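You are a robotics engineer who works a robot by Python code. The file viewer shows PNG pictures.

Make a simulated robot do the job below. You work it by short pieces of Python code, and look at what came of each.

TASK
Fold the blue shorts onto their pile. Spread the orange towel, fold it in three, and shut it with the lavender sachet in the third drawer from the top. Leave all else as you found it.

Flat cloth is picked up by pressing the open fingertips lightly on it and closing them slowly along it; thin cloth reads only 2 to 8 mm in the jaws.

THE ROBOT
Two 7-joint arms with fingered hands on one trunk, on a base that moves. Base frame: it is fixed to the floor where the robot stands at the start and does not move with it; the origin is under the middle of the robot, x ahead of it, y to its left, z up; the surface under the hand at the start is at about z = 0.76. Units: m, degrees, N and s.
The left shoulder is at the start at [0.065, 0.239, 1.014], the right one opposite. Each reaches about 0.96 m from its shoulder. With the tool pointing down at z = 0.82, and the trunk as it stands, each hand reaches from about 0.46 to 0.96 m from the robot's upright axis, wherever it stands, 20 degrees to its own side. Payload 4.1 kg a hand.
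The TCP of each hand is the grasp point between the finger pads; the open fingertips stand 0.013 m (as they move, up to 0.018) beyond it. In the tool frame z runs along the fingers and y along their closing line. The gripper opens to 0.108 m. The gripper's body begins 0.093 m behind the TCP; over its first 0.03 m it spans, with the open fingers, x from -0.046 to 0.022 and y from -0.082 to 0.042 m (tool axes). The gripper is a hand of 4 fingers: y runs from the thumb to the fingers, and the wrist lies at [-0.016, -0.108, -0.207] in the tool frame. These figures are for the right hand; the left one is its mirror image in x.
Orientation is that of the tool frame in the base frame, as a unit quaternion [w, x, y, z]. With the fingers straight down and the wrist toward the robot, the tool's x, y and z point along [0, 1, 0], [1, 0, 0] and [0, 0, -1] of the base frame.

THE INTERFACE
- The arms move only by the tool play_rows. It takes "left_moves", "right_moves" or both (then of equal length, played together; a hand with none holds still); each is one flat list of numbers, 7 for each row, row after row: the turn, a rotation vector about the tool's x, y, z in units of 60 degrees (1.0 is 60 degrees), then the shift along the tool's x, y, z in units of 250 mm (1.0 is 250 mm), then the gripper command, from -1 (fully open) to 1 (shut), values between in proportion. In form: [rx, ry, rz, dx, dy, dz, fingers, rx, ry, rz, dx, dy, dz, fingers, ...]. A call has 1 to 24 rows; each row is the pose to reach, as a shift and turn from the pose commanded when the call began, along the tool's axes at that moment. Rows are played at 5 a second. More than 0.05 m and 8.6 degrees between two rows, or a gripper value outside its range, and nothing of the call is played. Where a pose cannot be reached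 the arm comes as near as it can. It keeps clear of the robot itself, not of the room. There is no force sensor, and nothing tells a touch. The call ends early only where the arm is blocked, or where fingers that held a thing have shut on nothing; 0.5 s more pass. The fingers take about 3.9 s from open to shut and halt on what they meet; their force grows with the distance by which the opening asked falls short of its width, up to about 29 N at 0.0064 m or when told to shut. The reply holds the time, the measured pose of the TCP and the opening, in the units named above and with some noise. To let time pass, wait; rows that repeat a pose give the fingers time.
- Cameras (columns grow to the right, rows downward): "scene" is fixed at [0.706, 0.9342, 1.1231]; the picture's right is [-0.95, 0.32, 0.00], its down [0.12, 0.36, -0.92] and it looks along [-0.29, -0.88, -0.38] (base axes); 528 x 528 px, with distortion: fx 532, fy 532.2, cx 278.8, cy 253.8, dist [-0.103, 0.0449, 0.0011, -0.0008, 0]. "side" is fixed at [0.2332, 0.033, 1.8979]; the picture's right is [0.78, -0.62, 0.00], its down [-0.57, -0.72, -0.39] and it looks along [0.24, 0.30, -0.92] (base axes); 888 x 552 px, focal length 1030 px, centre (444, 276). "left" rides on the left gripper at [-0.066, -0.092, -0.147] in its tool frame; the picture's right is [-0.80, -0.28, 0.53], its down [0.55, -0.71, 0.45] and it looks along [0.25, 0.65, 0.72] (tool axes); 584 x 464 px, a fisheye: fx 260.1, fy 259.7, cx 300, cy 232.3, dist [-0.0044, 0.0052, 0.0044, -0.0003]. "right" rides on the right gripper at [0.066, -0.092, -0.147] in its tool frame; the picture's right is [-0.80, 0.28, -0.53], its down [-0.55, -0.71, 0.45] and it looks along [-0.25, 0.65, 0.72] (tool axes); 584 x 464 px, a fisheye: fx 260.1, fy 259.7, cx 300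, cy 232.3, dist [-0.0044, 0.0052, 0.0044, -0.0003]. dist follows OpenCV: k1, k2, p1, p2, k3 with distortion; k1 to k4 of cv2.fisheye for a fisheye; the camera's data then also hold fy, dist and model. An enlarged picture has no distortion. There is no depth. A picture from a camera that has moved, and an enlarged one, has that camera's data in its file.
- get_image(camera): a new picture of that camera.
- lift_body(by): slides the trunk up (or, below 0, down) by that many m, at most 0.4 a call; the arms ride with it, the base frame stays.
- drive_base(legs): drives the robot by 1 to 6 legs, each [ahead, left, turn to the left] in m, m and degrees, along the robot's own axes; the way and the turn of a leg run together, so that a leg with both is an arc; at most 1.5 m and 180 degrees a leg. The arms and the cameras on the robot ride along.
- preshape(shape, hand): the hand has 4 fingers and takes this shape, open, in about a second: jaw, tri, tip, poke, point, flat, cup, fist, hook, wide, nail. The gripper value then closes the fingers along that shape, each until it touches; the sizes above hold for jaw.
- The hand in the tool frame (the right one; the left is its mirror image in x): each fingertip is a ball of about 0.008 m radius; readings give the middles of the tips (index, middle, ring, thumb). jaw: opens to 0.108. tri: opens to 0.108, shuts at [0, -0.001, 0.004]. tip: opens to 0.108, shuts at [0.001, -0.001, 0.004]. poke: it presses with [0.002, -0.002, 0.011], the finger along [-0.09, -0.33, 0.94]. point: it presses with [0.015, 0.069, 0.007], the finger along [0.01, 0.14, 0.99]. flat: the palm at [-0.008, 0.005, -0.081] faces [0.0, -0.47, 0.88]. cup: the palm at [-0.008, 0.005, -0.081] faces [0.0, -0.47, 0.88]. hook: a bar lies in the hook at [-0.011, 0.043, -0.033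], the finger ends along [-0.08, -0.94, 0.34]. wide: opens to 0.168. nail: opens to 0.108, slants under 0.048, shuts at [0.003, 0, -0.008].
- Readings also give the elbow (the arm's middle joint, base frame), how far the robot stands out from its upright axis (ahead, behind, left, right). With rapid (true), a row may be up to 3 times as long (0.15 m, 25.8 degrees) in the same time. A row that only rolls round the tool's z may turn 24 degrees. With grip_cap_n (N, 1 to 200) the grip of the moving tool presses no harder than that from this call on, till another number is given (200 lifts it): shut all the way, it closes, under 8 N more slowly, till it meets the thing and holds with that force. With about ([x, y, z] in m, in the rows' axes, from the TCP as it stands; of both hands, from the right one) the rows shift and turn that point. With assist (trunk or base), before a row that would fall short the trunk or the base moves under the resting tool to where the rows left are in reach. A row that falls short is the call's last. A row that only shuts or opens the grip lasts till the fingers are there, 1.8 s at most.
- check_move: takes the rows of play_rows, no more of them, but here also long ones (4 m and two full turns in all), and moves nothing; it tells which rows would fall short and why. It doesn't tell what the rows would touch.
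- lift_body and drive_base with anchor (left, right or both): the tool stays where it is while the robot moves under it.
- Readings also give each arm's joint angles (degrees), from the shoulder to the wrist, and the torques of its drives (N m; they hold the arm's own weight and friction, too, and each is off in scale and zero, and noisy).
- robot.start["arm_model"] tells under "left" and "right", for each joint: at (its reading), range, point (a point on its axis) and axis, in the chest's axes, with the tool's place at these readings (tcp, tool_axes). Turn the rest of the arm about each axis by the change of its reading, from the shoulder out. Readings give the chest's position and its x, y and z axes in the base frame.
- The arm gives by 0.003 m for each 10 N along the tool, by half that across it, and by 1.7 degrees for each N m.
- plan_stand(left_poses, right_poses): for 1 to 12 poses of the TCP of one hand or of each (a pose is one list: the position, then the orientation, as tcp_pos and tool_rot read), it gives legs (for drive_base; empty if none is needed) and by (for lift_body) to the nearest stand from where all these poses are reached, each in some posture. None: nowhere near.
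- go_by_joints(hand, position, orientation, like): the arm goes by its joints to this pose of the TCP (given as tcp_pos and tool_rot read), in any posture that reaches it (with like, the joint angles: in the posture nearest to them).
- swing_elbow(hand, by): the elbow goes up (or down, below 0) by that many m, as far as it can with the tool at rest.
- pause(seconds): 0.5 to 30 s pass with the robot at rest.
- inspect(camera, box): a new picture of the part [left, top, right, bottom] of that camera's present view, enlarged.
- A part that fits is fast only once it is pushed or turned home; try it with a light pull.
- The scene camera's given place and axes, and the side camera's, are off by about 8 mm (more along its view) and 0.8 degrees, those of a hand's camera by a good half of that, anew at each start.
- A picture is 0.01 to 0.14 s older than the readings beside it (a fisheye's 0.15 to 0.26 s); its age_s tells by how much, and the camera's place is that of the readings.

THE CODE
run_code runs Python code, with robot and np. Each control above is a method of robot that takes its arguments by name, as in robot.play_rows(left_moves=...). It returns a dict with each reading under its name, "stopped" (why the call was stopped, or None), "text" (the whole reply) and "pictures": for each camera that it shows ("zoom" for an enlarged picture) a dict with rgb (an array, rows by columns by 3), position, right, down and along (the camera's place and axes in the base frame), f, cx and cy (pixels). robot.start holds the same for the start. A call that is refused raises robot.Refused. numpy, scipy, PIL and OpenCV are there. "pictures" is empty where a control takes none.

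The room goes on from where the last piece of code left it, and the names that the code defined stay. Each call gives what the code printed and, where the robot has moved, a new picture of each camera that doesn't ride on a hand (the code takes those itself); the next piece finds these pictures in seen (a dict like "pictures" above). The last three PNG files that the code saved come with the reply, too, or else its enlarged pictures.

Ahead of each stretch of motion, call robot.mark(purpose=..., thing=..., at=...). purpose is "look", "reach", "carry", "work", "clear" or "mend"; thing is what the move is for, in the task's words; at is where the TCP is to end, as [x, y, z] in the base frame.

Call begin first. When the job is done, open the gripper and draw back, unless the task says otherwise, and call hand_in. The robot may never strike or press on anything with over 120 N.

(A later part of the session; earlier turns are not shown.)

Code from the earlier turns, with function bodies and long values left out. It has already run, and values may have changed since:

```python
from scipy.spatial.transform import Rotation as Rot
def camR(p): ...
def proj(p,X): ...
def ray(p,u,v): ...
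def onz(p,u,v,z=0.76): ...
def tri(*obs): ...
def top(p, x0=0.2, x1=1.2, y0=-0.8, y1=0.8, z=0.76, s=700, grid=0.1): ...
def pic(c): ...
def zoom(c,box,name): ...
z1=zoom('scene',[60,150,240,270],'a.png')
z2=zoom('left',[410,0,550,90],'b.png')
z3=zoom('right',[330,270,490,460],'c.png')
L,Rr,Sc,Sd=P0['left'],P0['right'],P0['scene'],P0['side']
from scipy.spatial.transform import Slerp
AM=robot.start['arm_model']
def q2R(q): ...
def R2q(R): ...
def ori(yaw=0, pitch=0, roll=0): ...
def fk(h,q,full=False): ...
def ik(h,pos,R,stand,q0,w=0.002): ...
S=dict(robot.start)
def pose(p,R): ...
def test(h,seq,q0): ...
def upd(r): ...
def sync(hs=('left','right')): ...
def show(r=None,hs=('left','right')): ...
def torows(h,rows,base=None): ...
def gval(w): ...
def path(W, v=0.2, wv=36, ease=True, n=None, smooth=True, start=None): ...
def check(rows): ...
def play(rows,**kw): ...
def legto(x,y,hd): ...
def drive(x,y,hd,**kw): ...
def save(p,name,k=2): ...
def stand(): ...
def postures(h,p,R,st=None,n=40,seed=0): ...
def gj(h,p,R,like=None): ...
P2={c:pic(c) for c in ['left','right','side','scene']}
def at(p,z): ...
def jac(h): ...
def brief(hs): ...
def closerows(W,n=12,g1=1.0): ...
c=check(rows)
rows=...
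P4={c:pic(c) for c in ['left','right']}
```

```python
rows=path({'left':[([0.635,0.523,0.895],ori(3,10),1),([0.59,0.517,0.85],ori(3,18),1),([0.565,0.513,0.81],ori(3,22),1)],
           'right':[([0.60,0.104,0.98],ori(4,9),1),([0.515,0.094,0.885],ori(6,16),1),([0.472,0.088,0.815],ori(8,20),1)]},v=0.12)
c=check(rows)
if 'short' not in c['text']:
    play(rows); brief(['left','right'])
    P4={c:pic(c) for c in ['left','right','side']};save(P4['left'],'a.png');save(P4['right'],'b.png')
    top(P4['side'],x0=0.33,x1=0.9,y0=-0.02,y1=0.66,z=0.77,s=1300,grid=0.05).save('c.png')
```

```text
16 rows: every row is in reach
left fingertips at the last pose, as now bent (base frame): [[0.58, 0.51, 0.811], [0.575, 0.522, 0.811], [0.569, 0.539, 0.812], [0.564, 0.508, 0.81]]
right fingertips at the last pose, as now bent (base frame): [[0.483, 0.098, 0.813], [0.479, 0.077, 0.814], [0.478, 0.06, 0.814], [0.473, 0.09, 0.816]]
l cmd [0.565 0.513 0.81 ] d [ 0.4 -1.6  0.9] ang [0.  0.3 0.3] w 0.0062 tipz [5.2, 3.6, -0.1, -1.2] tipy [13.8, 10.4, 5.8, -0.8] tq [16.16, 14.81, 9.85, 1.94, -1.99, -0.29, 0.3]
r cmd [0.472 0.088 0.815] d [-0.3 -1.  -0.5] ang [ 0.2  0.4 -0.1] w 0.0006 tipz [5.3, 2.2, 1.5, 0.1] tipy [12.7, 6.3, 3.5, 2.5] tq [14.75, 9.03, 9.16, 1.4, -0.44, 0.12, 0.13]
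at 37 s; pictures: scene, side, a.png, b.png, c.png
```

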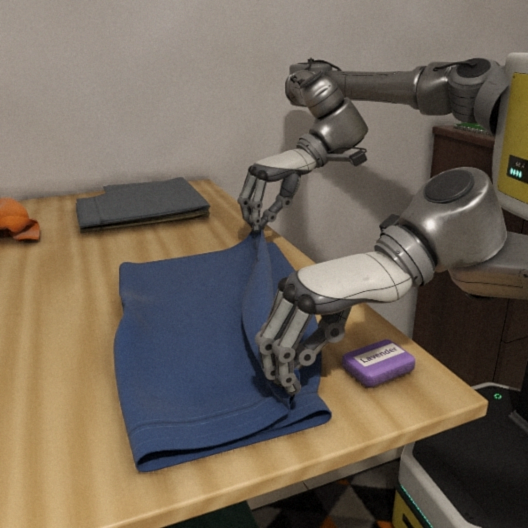

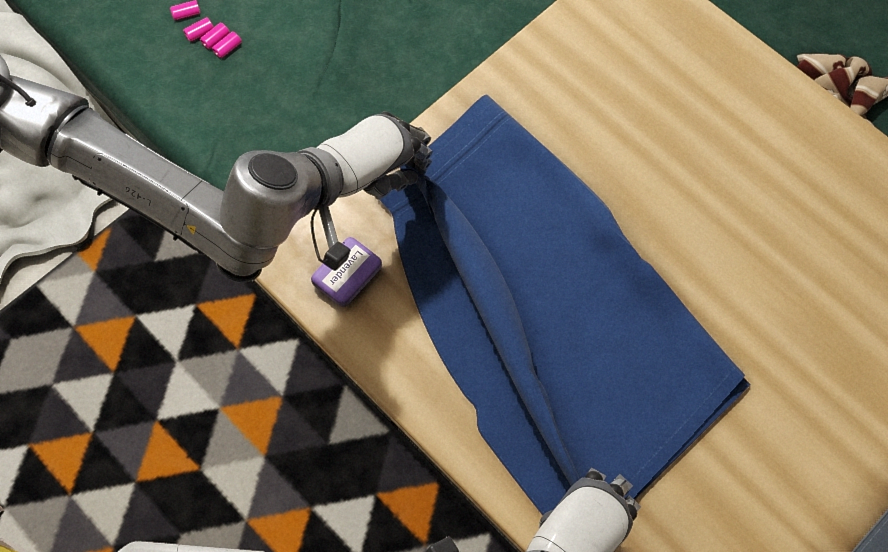

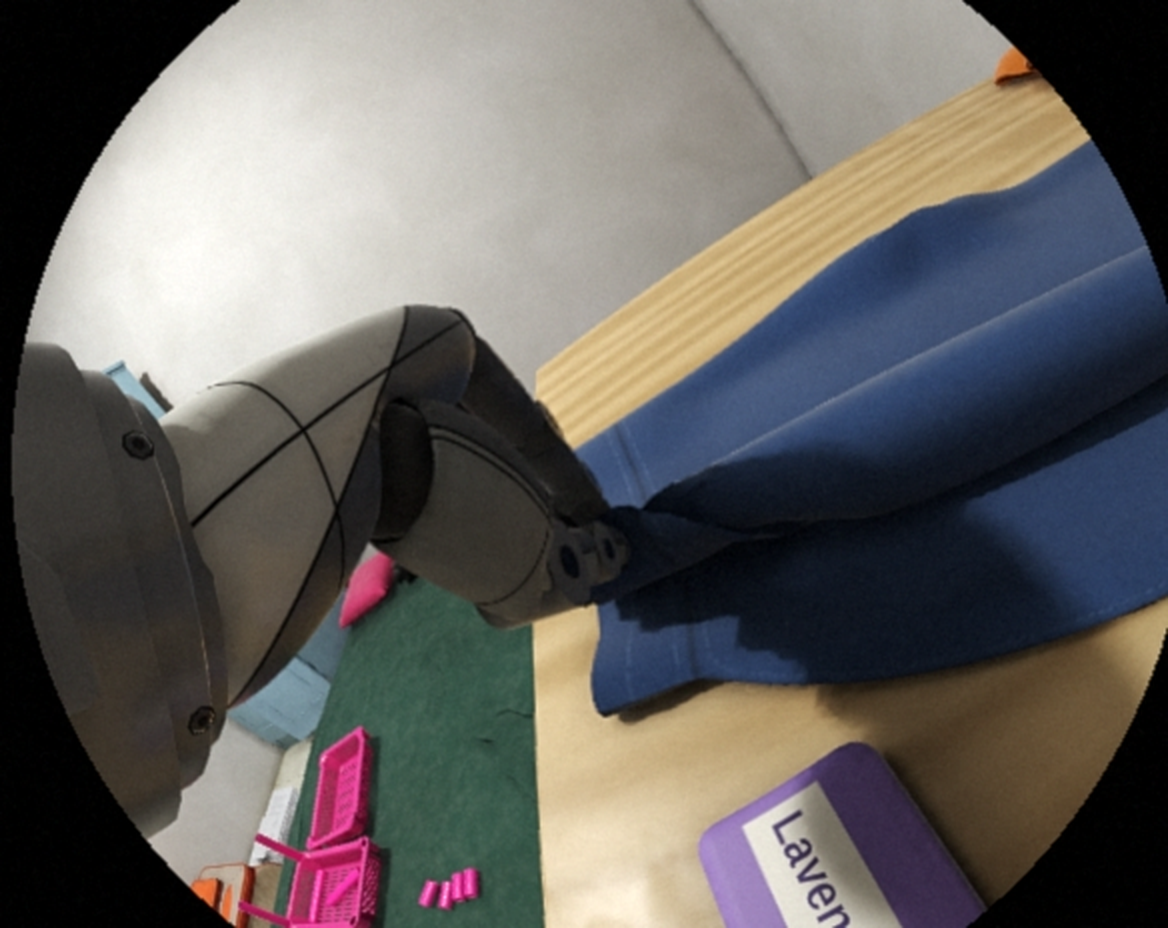

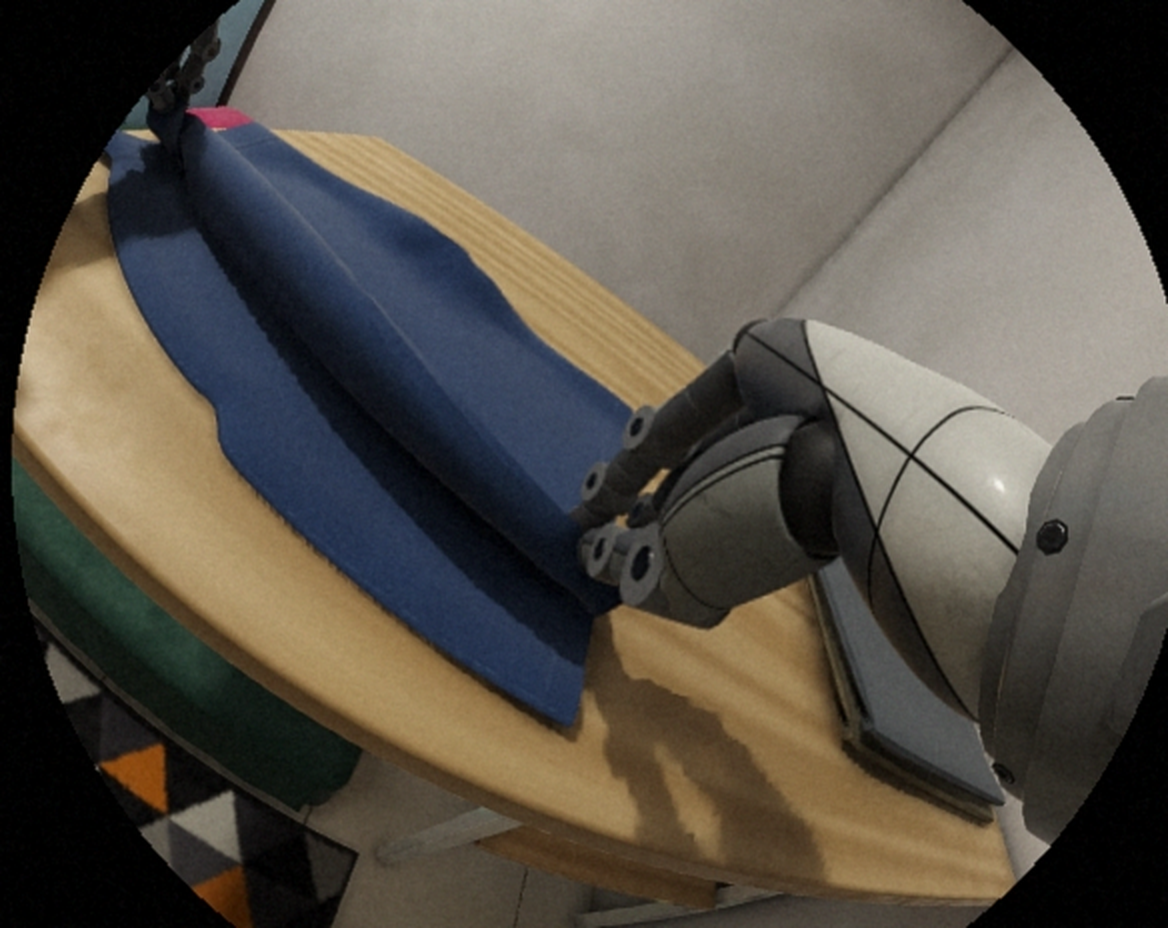

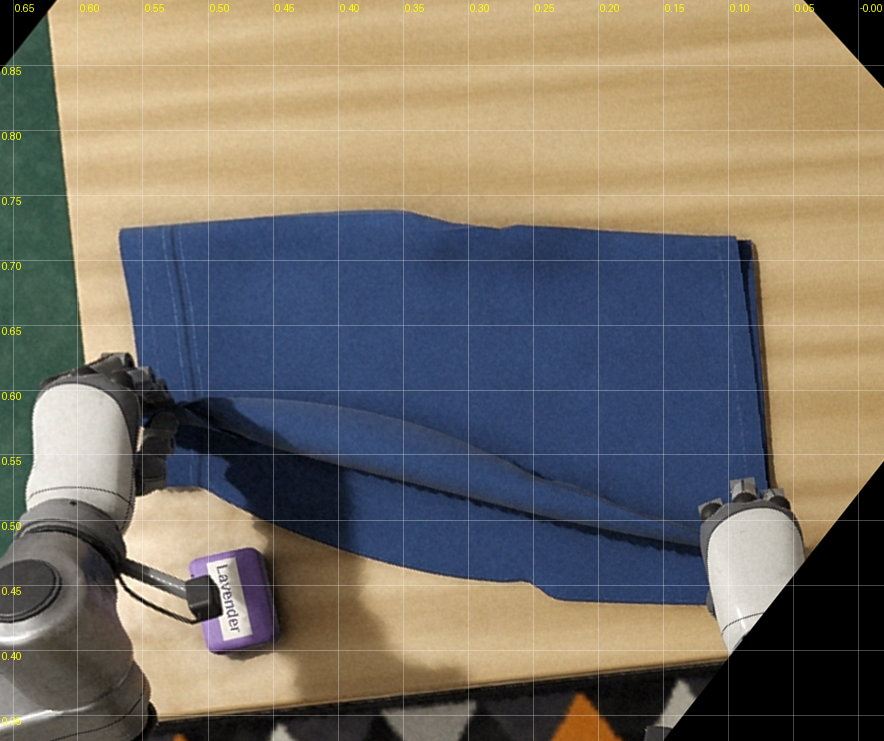

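```python
for pr in [42,36,30]:
    rows=path({'left':[([0.543,0.512,0.792],ori(3,38),1)],'right':[([0.447,0.086,0.79],ori(10,pr),1)]},v=0.06,wv=20)
    c=check(rows)
    if 'short' not in c['text']: break
test('right',[([0.447,0.086,0.79],ori(10,pr),stand())],S['right_joint angles'])
test('left',[([0.543,0.512,0.792],ori(3,38),stand())],S['left_joint angles'])
show()
```

```text
8 rows: every row is in reach
left fingertips at the last pose, as now bent (base frame): [[0.557, 0.509, 0.797], [0.552, 0.521, 0.796], [0.546, 0.538, 0.796], [0.542, 0.507, 0.792]]
right fingertips at the last pose, as now bent (base frame): [[0.457, 0.098, 0.793], [0.454, 0.075, 0.792], [0.454, 0.059, 0.79], [0.448, 0.088, 0.79]]
right [0.45 0.09 0.79] (-0.1019, 0.2536, 1.8, 1.0193) q [   1.   21.    2.  140. -162.   59. -170.] err 0.002 1.7 elb [ 0.02 -0.12  0.66]
left [0.54 0.51 0.79] (-0.1019, 0.2536, 1.8, 1.0193) q [ 44.  66. -71. 124. -17. -68.  99.] err 0.0 0.0 elb [0.17 0.81 0.92]
t 37.2 stopped None base [-0.1019, 0.2536, 1.8] chest [-0.0978, 0.2533, 1.0193]
  left [0.5654 0.5114 0.8109] cmd [0.565 0.513 0.81 ] dang 0.43 w 0.0062 q [56.2, 66.9, -70.0, 124.4, 14.3, -68.6, 88.8] elb [0.199, 0.802, 0.969]
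    tips [[-0.0022, 0.0138, 0.0052], [0.0101, 0.0104, 0.0036], [0.0263, 0.0058, -0.0001], [-0.0032, -0.0008, -0.0012]] tq [16.16, 14.81, 9.85, 1.94, -1.99, -0.29, 0.3]
  right [0.4717 0.087  0.8145] cmd [0.472 0.088 0.815] dang 0.48 w 0.0006 q [63.0, 70.3, -58.1, 133.6, -145.6, 73.9, -102.2] elb [0.237, -0.278, 1.017]
    tips [[0.0104, 0.0127, 0.0053], [-0.0112, 0.0063, 0.0022], [-0.0272, 0.0035, 0.0015], [0.0026, 0.0025, 0.0001]] tq [14.75, 9.03, 9.16, 1.4, -0.44, 0.12, 0.13]
at 37 s; pictures: scene, side
```

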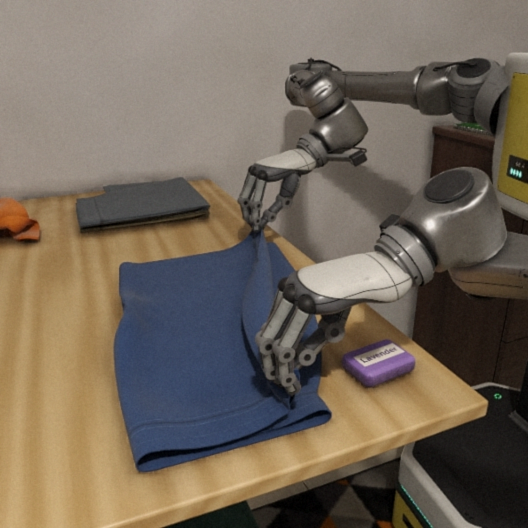

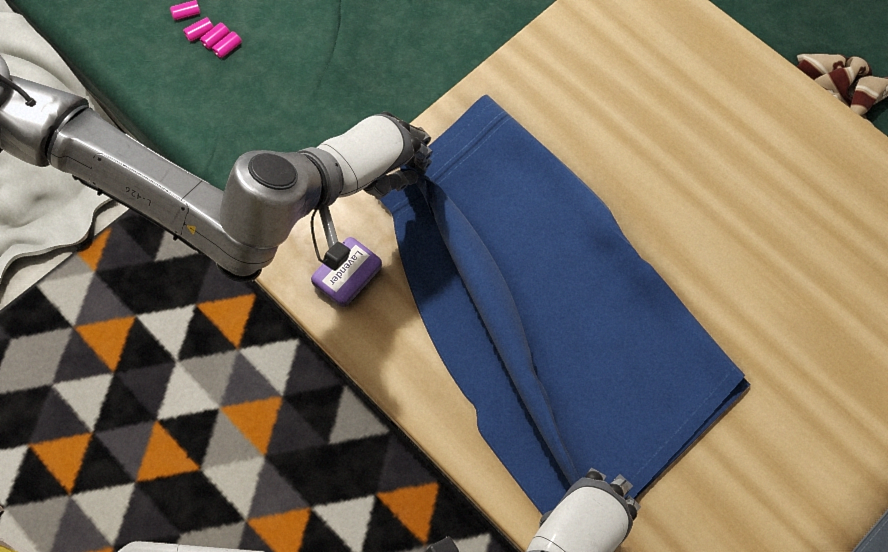

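```python
test('right',[([0.449,0.086,0.79],ori(14,29),stand())],S['right_joint angles'])
rows=path({'left':[([0.545,0.512,0.792],ori(3,38),1)],'right':[([0.449,0.086,0.79],ori(14,29),1)]},v=0.06,wv=20)
c=check(rows)
if 'short' not in c['text']:
    play(rows); brief(['left','right'])
    P4={c:pic(c) for c in ['left','right','side']};save(P4['left'],'a.png');save(P4['right'],'b.png')
    top(P4['side'],x0=0.33,x1=0.9,y0=-0.02,y1=0.66,z=0.77,s=1300,grid=0.05).save('c.png')
```

```text
right [0.45 0.09 0.79] (-0.1019, 0.2536, 1.8, 1.0193) q [  45.   70.  -49.  141. -162.   68. -105.] err 0.0 0.0 elb [ 0.19 -0.3   0.96]
6 rows: every row is in reach
left fingertips at the last pose, as now bent (base frame): [[0.559, 0.509, 0.797], [0.554, 0.521, 0.796], [0.548, 0.537, 0.796], [0.544, 0.507, 0.792]]
right fingertips at the last pose, as now bent (base frame): [[0.458, 0.099, 0.791], [0.457, 0.076, 0.79], [0.458, 0.059, 0.79], [0.45, 0.088, 0.79]]
l cmd [0.545 0.512 0.792] d [-0.3 -2.   0.1] ang [-0.1  0.   0.2] w 0.0062 tipz [5.2, 3.6, -0.1, -0.9] tipy [13.8, 10.4, 5.8, 0.0] tq [14.07, 17.14, 9.59, 2.79, -1.66, -0.3, 0.36]
r cmd [0.449 0.086 0.79 ] d [-0.3 -1.3 -1. ] ang [ 0.   0.2 -0.1] w 0.0006 tipz [5.3, 2.2, 1.5, 0.1] tipy [12.7, 6.3, 3.5, 2.5] tq [12.81, 9.42, 7.81, 2.27, -0.44, 0.17, 0.23]
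at 39 s; pictures: scene, side, a.png, b.png, c.png
```

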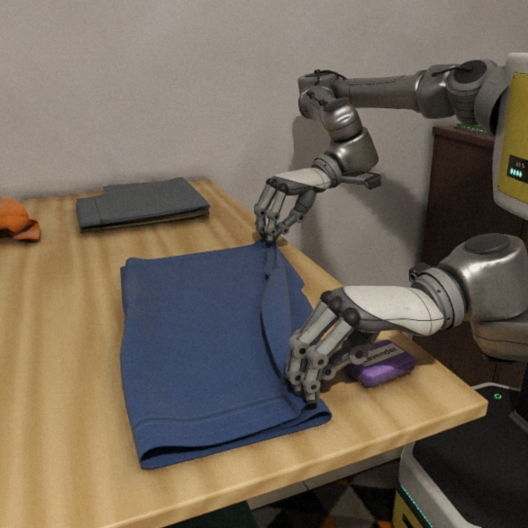

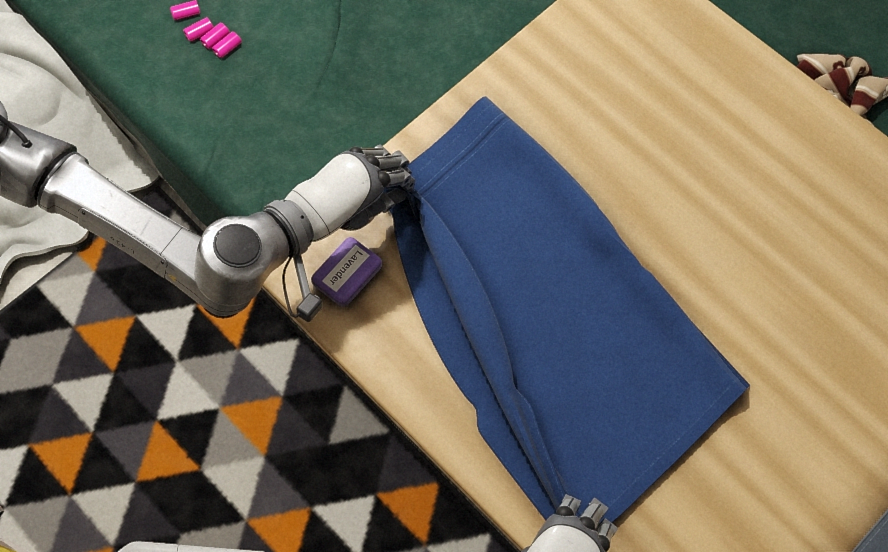

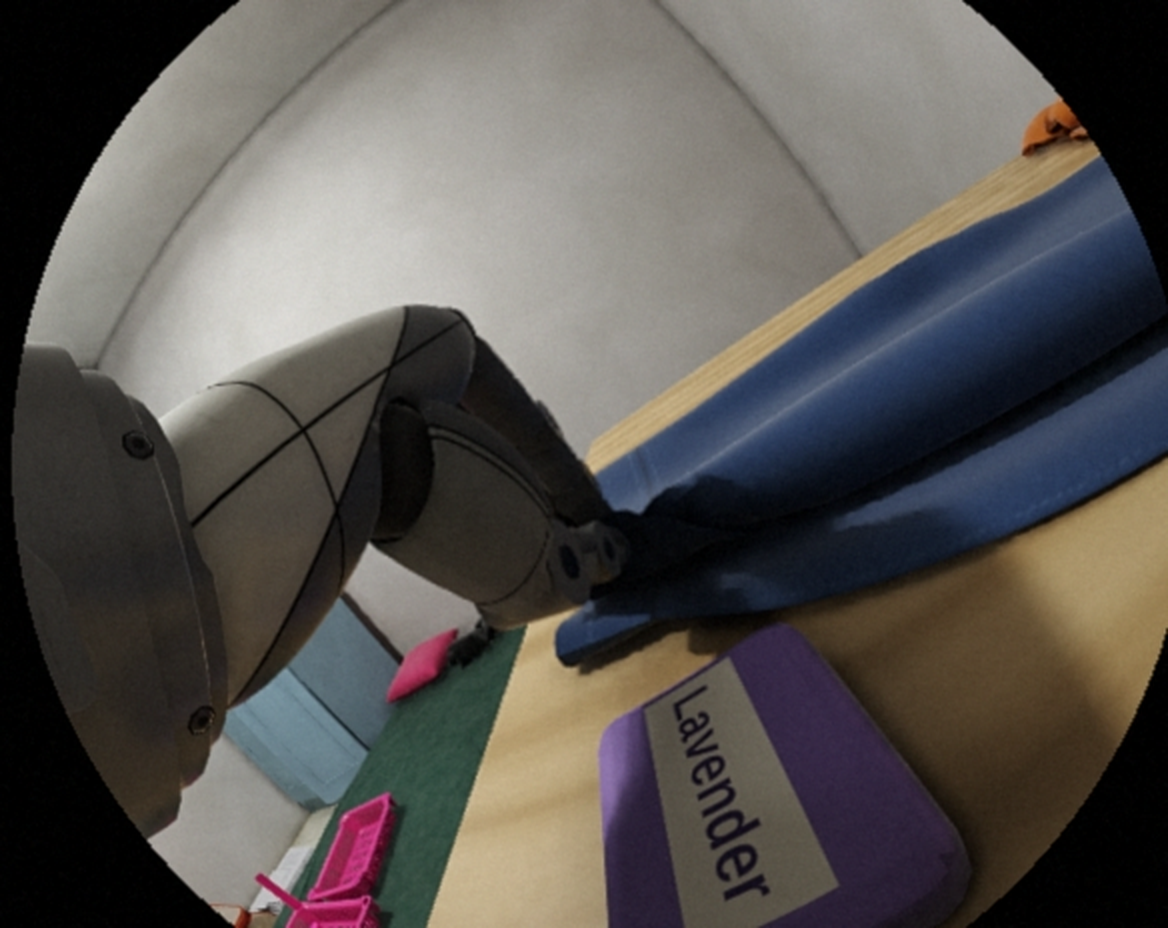

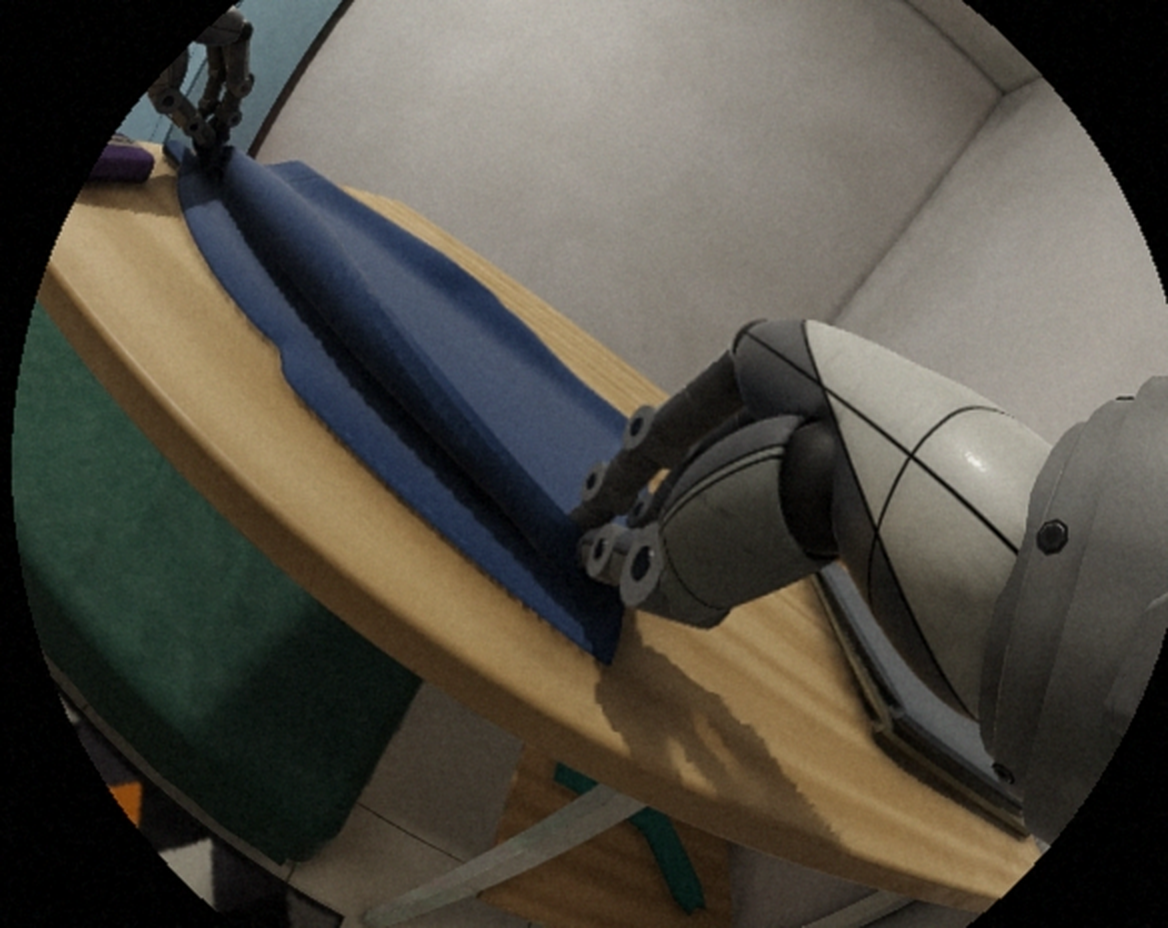

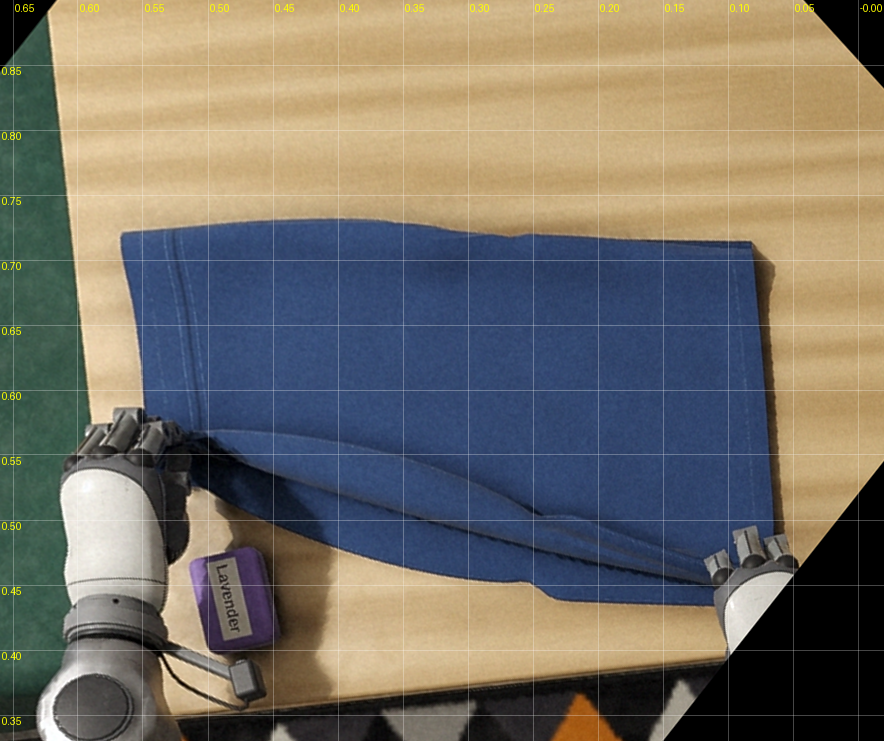

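```python
robot.mark(purpose='clear',thing='blue shorts',at=[0.44,0.085,0.88])
g1=gval(0.03)
rows={'left':[(np.array([0.544,0.512,0.793+0.001*i]),ori(3,38-i*1.2),1+(g1-1)*min(1,(i+1)/5)) for i in range(6)],
      'right':[(np.array([0.448,0.086,0.79+0.0005*i]),ori(14,29-i*0.8),1+(g1-1)*min(1,(i+1)/5)) for i in range(6)]}
st={h:rows[h][-1] for h in rows}
r2=path({'left':[([0.52,0.512,0.812],ori(3,28),gval(0.035)),([0.51,0.53,0.88],ori(-5,12),gval(0.06))],'right':[([0.425,0.086,0.803],ori(14,20),gval(0.035)),([0.43,0.07,0.88],ori(14,5),gval(0.06))]},v=0.1,start=st)
for h in rows: rows[h]+=r2[h]
c=check(rows)
if 'short' not in c['text']:
    play(rows); brief(['left','right'])
    P4={c:pic(c) for c in ['left','right','side']};save(P4['left'],'a.png');save(P4['right'],'b.png')
    top(P4['side'],x0=0.33,x1=0.9,y0=-0.02,y1=0.66,z=0.77,s=1300,grid=0.05).save('c.png')
```

```text
14 rows: every row is in reach
left fingertips at the last pose, as now bent (base frame): [[0.524, 0.525, 0.878], [0.521, 0.537, 0.879], [0.518, 0.555, 0.882], [0.509, 0.525, 0.881]]
right fingertips at the last pose, as now bent (base frame): [[0.439, 0.082, 0.875], [0.438, 0.06, 0.878], [0.439, 0.043, 0.878], [0.431, 0.072, 0.879]]
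l cmd [0.51 0.53 0.88] d [ 0.2 -2.3  1.1] ang [ 0.  -0.  -0.1] w 0.0571 tipz [4.5, 4.1, -0.4, 3.0] tipy [37.0, 37.7, 37.9, -37.0] tq [14.44, 14.14, 10.34, 0.8, -2.02, 0.22, 0.35]
r cmd [0.43 0.07 0.88] d [-0.1 -1.2 -1. ] ang [ 0.3 -0.1  0.2] w 0.0567 tipz [3.2, 4.7, 1.0, 3.4] tipy [36.4, 36.5, 38.1, -37.1] tq [13.61, 6.2, 9.4, 0.07, -0.06, -0.39, 0.27]
at 42 s; pictures: scene, side, a.png, b.png, c.png
```

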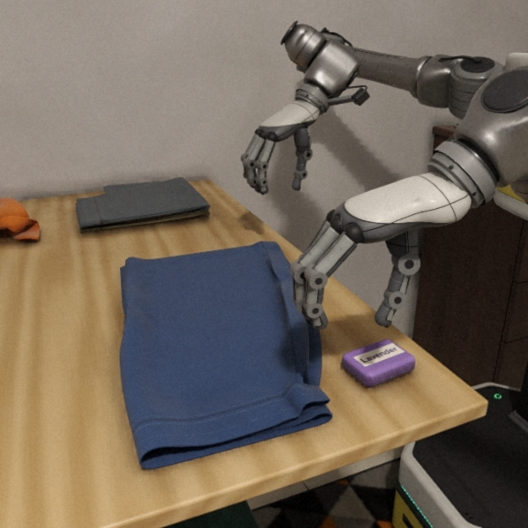

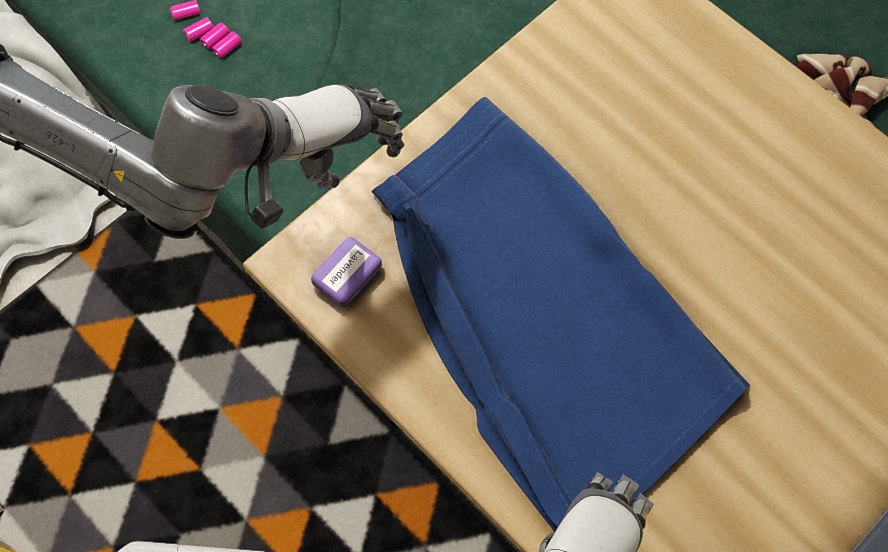

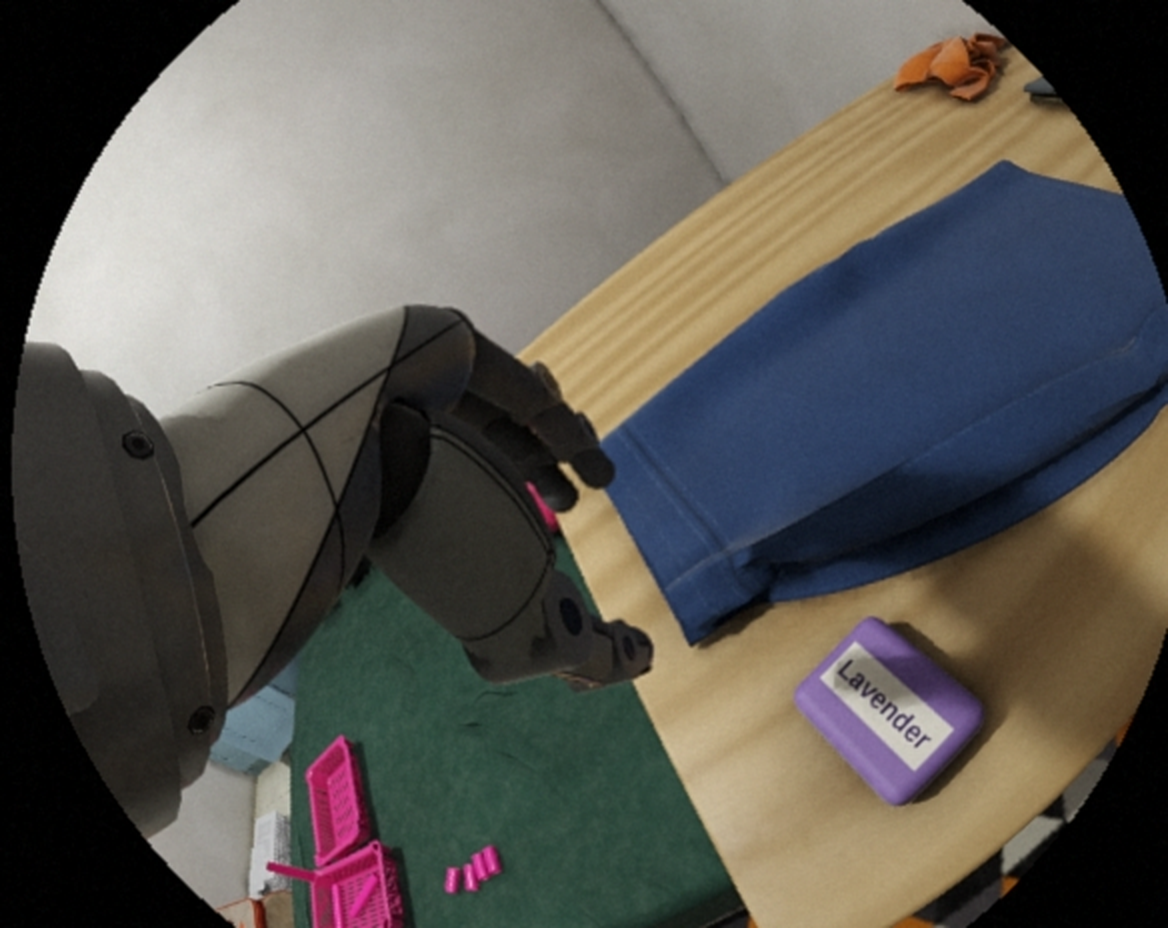

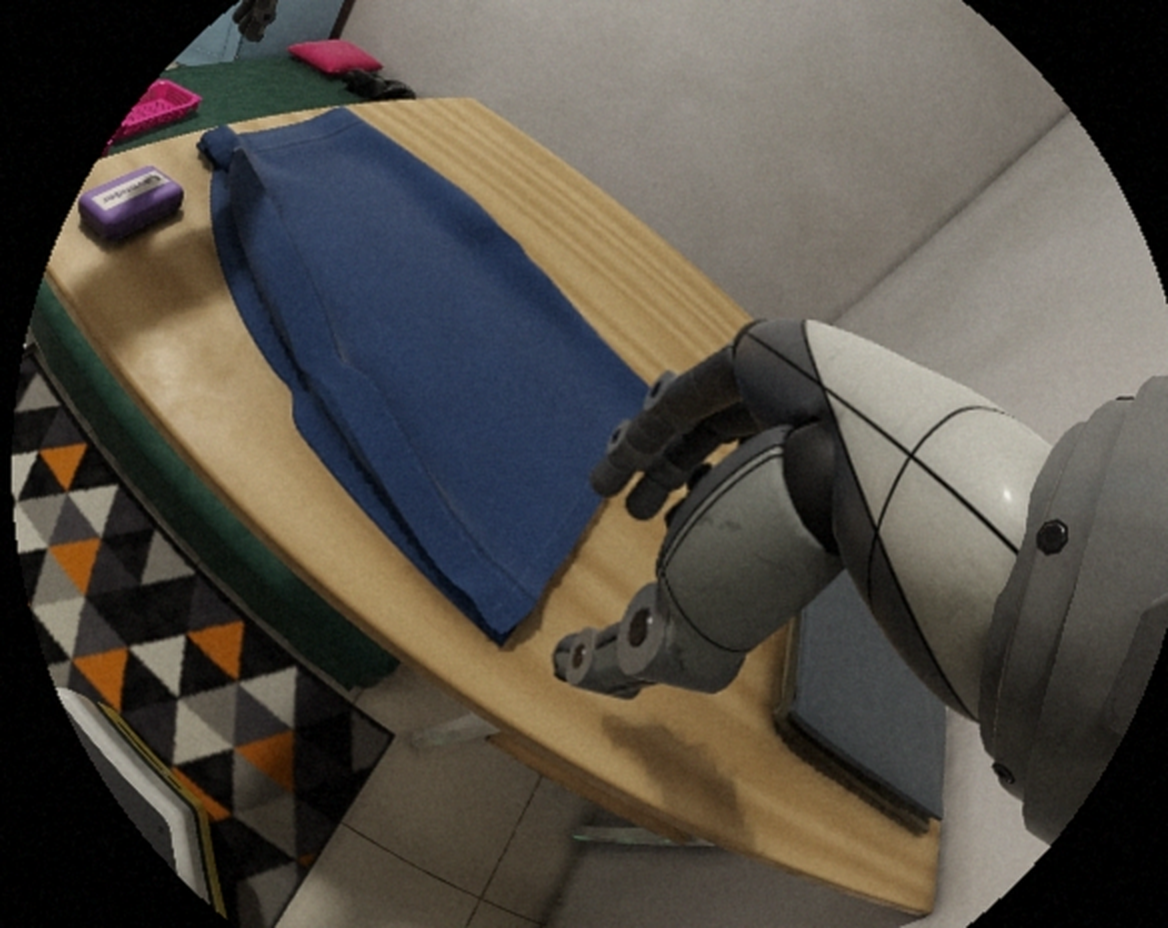

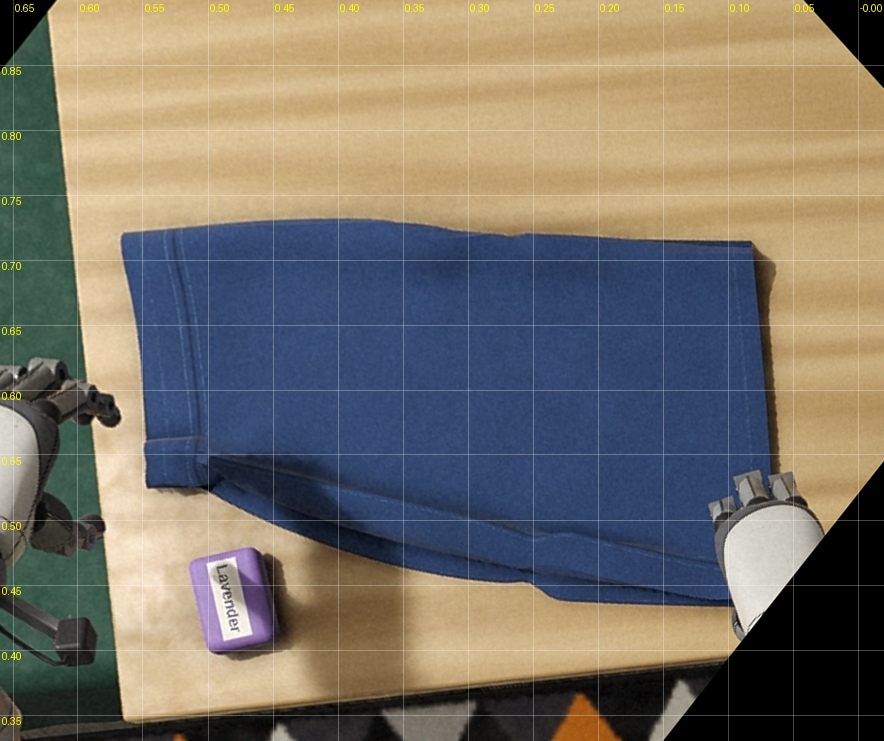

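```python
zoom('scene',[220,330,350,460],'a.png');zoom('scene',[110,360,340,500],'b.png');zoom('right',[170,220,300,350],'c.png')
```

```text
at 42 s; pictures: a.png, b.png, c.png
```

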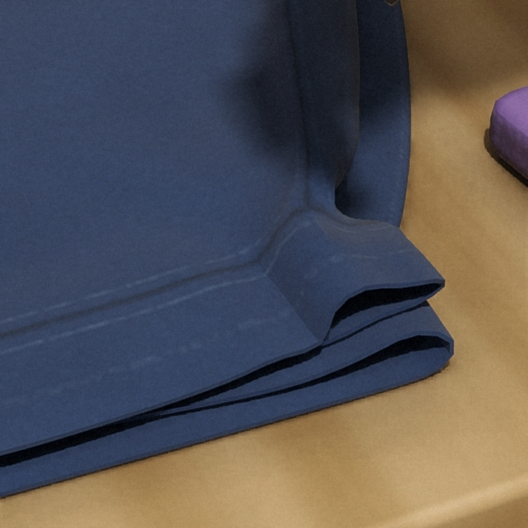

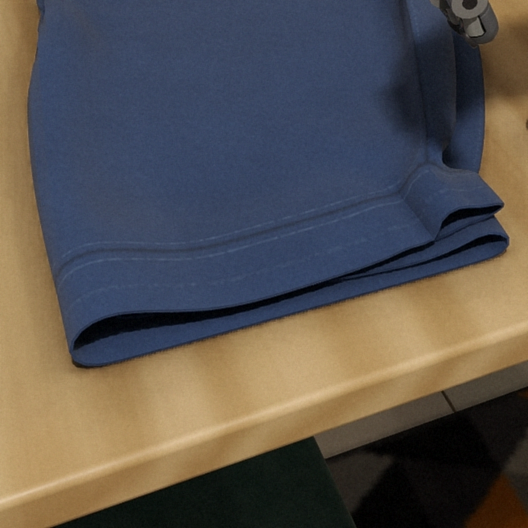

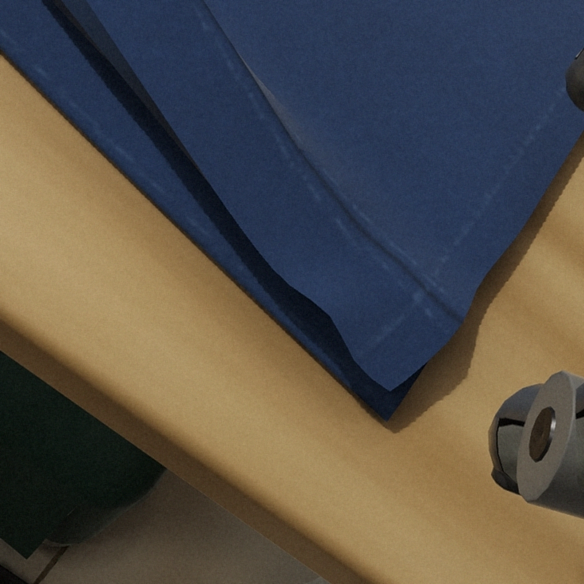

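```python
P5={c:pic(c) for c in ['left','right','side','scene']}
print('room corner',onz(P2['left'],833/2,150/2,0), 'wall base',onz(P5['right'],548/2,915/2,0),onz(P5['right'],575/2,850/2,0))
print('table right near corner',onz(P5['right'],930/2,912/2,0.761),'far',onz(P2['right'],968/2,750/2,0.761))
print('stool leg',onz(P5['right'],412/2,742/2,0),onz(P5['right'],575/2,835/2,0),'bed corner',onz(P5['right'],355/2,688/2,0))
top(Rr,x0=0.4,x1=0.9,y0=-0.55,y1=-0.05,z=0.785,s=1500,grid=0.05).save('a.png')
zoom('scene',[390,100,528,400],'b.png')
print('pile far-left top',tri((z1,50,232),(z2,420,216)),tri((z1,60,317),(z2,236,368)))
print('pile near-left top',tri((z1,440,255),(z3,62,290)),'near right',tri((z1,361,171),(z3,224,323)))
print('notch',tri((z1,129,197),(z3,188,143)),'waist right',tri((z1,50,232),(z3,142,76)))
```

```text
room corner [ 2.3796767  -0.26537462  0.        ] wall base [ 0.38271976 -0.49148117  0.        ] [ 0.53922368 -0.47070657  0.        ]
table right near corner [ 0.46028476 -0.47276087  0.761     ] far [ 1.15124145 -0.40037447  0.761     ]
stool leg [ 0.52626461 -0.0567341   0.        ] [ 0.56856061 -0.45297958  0.        ] bed corner [0.53273721 0.09110141 0.        ]
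pile far-left top (array([ 0.77479904, -0.24930851,  0.79884237]), [0.0015315867322786803, 0.0015315867322787324]) (array([ 0.76768001, -0.08188637,  0.7894727 ]), [0.0011681780694421196, 0.0011681780694419582])
pile near-left top (array([ 0.51254562, -0.13139508,  0.79297336]), [0.008473919963375725, 0.00847391996337577]) near right (array([ 0.53456985, -0.35385652,  0.80800914]), [0.00963287758804754, 0.00963287758804743])
notch (array([ 0.72121439, -0.37336945,  0.79719534]), [0.007508609561698402, 0.007508609561698345]) waist right (array([ 0.77988978, -0.27047724,  0.80052743]), [0.006707496381785889, 0.006707496381786145])
at 42 s; pictures: a.png, b.png
```

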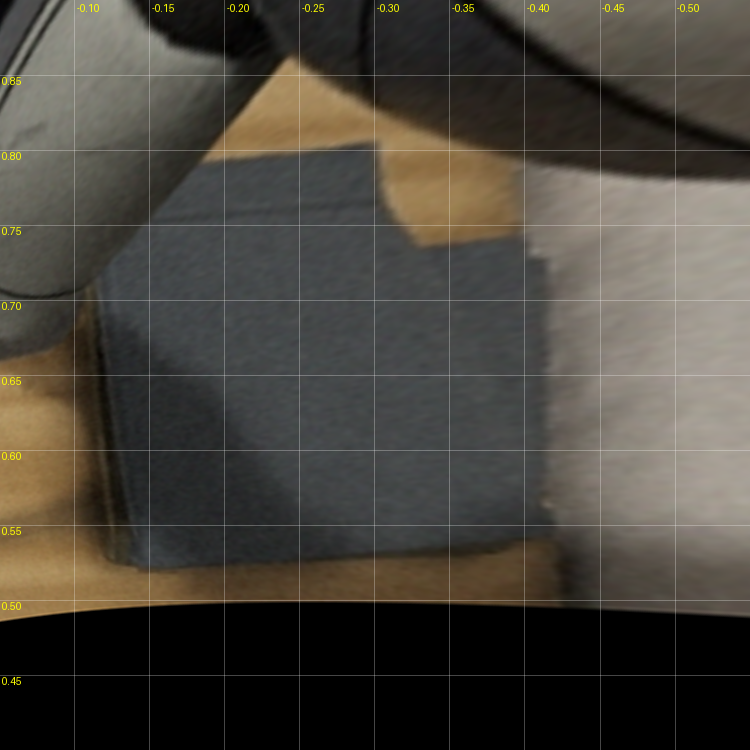

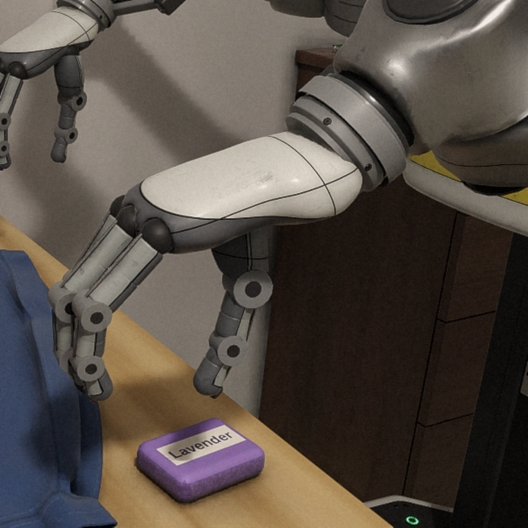

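```python
def walld(p): return (p[1]+0.53-0.11*p[0])/1.006
def sim(h,W,st,q0=None,verbose=True,start=None):
    q=np.array(S[h+'_joint angles'] if q0 is None else q0,float); lo,hi=np.array(AM[h]['range']).T
    if start is None:
        x,y,hd,cz=st; Rb=Rot.from_euler('z',hd,degrees=True); a,b=fk(h,q)
        start=(Rb.apply(a)+[x,y,cz],Rb*Rot.from_matrix(b))
    worst=0
    for p,R in W:
        n=int(max(np.linalg.norm(np.array(p)-start[0])/0.08,np.degrees((R*start[1].inv()).magnitude())/15))+1
        sl=Slerp([0,1],Rot.concatenate([start[1],R])); e1=0
        for t in np.linspace(0,1,n+1)[1:]:
            q,e,ea,pts=ik(h,start[0]+(np.array(p)-start[0])*t,sl(t),st,q); e1=max(e1,e)
        start=(np.array(p,float),R); worst=max(worst,e1)
        if verbose: print(' ',h[0],np.round(p,2),'q',q.round(0),'marg',round(np.minimum(q-lo,hi-q).min()),'err',round(e1,3),'elb',pts[3].round(2),'wall',round(walld(pts[3]),2))
    return q,worst
for st in [(0.03,0.22,5,1.018),(0.0,0.25,8,1.12)]:
    print(st)
    sim('right',[([0.62,0.53,0.86],ori(93)),([0.62,0.53,0.78],ori(93)),([0.62,0.31,1.0],ori(93)),([0.61,0.09,0.8],ori(93,25)),([0.58,0.30,0.78],ori(93)),([0.58,0.2,1.07],ori(60)),([0.56,-0.27,1.05],ori(6)),([0.78,-0.245,0.815],ori(6,-10))],st)
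for st in [(0.0,0.2,0,1.018),(0.05,0.1,-10,1.12)]:
    print(st)
    q,_=sim('left',[([0.62,0.53,0.86],ori(-87)),([0.62,0.53,0.78],ori(-87)),([0.62,0.31,1.0],ori(-87)),([0.61,0.09,0.8],ori(-87,-20)),([0.58,0.30,0.78],ori(-87)),([0.58,0.2,1.07],ori(-50))],st)
    sim('left',[([0.76,-0.26,1.05],ori(6)),([0.53,-0.275,0.815],ori(6,25))],(0.1,0.0,-25,1.12),q)
```

```text
(0.03, 0.22, 5, 1.018)
  r [0.62 0.53 0.86] q [ 104.   18.  -89.   75.  -90.   35. -170.] marg 2 err 0.029 elb [0.51 0.08 1.12] wall 0.55
  r [0.62 0.53 0.78] q [ 103.   15.  -99.   73.  -90.   25. -170.] marg 2 err 0.027 elb [0.51 0.1  1.1 ] wall 0.57
  r [0.62 0.31 1.  ] q [  95.   46.  -63.   98.  -90.   62. -170.] marg 2 err 0.039 elb [ 0.5  -0.12  1.13] wall 0.36
  r [0.61 0.09 0.8 ] q [ 113.   57. -142.   93. -145.  -52. -127.] marg 5 err 0.037 elb [ 0.45 -0.17  1.21] wall 0.31
  r [0.58 0.3  0.78] q [ 129.   20. -142.   93. -137.  -29. -105.] marg 5 err 0.0 elb [0.44 0.09 1.26] wall 0.57
  r [0.58 0.2  1.07] q [ 159.   45. -145.  105. -162.  -32.  -51.] marg 2 err 0.017 elb [ 0.28 -0.05  1.41] wall 0.45
  r [ 0.56 -0.27  1.05] q [ 102.   69. -145.    4. -162. -113.  -40.] marg 2 err 0.123 elb [ 0.41 -0.25  1.15] wall 0.23
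  r [ 0.78 -0.24  0.82] q [  82.   49. -145.    4. -162.  -78.  -40.] marg 2 err 0.101 elb [ 0.49 -0.17  1.02] wall 0.3
(0.0, 0.25, 8, 1.12)
  r [0.62 0.53 0.86] q [ 102.   20. -106.   75.  -90.   20. -170.] marg 2 err 0.027 elb [0.49 0.11 1.21] wall 0.59
  r [0.62 0.53 0.78] q [  99.   14. -114.   70.  -90.   11. -170.] marg 2 err 0.026 elb [0.49 0.14 1.17] wall 0.61
  r [0.62 0.31 1.  ] q [ 114.   53. -110.  105.  -90.   22. -170.] marg 2 err 0.034 elb [ 0.44 -0.08  1.33] wall 0.4
  r [0.61 0.09 0.8 ] q [  96.   58. -137.   81. -148.  -55. -131.] marg 10 err 0.0 elb [ 0.46 -0.15  1.22] wall 0.33
  r [0.58 0.3  0.78] q [ 114.   24. -142.   88. -140.  -25. -113.] marg 5 err 0.0 elb [0.48 0.09 1.28] wall 0.57
  r [0.58 0.2  1.07] q [ 147.   53. -145.  112. -162.  -17.  -63.] marg 2 err 0.02 elb [ 0.33 -0.06  1.46] wall 0.43
  r [ 0.56 -0.27  1.05] q [ -26.   94.   42.   96.  -90.   69. -170.] marg 2 err 0.044 elb [ 0.14 -0.36  1.17] wall 0.16
  r [ 0.78 -0.24  0.82] q [  63.   76.  -78.   60.  -90.   43. -170.] marg 2 err 0.017 elb [ 0.37 -0.27  1.13] wall 0.22
(0.0, 0.2, 0, 1.018)
  l [0.62 0.53 0.86] q [ 67.  75. -54.  94. 124. -75. -55.] marg 40 err 0.0 elb [0.31 0.75 1.05] wall 1.24
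  l [0.62 0.53 0.78] q [ 61.  73. -57.  94. 120. -69. -59.] marg 44 err 0.0 elb [0.31 0.75 1.02] wall 1.24
  l [0.62 0.31 1.  ] q [ 89.  59. -56.  98. 119. -74. -25.] marg 41 err 0.0 elb [0.4  0.65 1.11] wall 1.13
  l [0.61 0.09 0.8 ] q [ 92.  23. -77.  86.  95. -69.  -7.] marg 46 err 0.0 elb [0.48 0.43 1.06] wall 0.9
  l [0.58 0.3  0.78] q [ 71.  59. -68. 114. 101. -53. -23.] marg 30 err 0.0 elb [0.38 0.68 1.02] wall 1.16
  l [0.58 0.2  1.07] q [103.  54. -64. 112.  96. -69.  37.] marg 32 err 0.0 elb [0.4  0.6  1.19] wall 1.08
  l [ 0.76 -0.26  1.05] q [102.  38. -83.  96.  71. -95. 109.] marg 20 err 0.0 elb [0.64 0.09 1.25] wall 0.54
  l [ 0.53 -0.28  0.82] q [  99.    4. -111.  116.   61. -113.  167.] marg 2 err 0.0 elb [ 0.56 -0.1   1.15] wall 0.37
(0.05, 0.1, -10, 1.12)
  l [0.62 0.53 0.86] q [ 49.  99. -63.  97. 138. -63. -81.] marg 26 err 0.0 elb [0.31 0.67 1.19] wall 1.16
  l [0.62 0.53 0.78] q [ 44.  93. -65.  93. 137. -57. -86.] marg 27 err 0.0 elb [0.33 0.67 1.16] wall 1.15
  l [0.62 0.31 1.  ] q [ 70.  91. -57. 119. 125. -61. -37.] marg 25 err 0.0 elb [0.37 0.64 1.21] wall 1.12
  l [0.61 0.09 0.8 ] q [ 72.  49. -79. 116.  78. -64.   5.] marg 28 err 0.0 elb [0.54 0.45 1.09] wall 0.91
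  l [0.58 0.3  0.78] q [ 51.  84. -71. 126. 100. -37. -36.] marg 18 err 0.0 elb [0.38 0.64 1.13] wall 1.12
  l [0.58 0.2  1.07] q [ 81.  86. -57. 140.  90. -62.  40.] marg 4 err 0.0 elb [0.4  0.61 1.23] wall 1.09
  l [ 0.76 -0.26  1.05] q [  96.   37.  -75.   96.   66. -101.  106.] marg 14 err 0.0 elb [0.65 0.09 1.22] wall 0.54
  l [ 0.53 -0.28  0.82] q [  99.    4. -111.  116.   61. -113.  167.] marg 2 err 0.0 elb [ 0.56 -0.1   1.15] wall 0.37
at 42 s; pictures: none, as the robot has not moved
```

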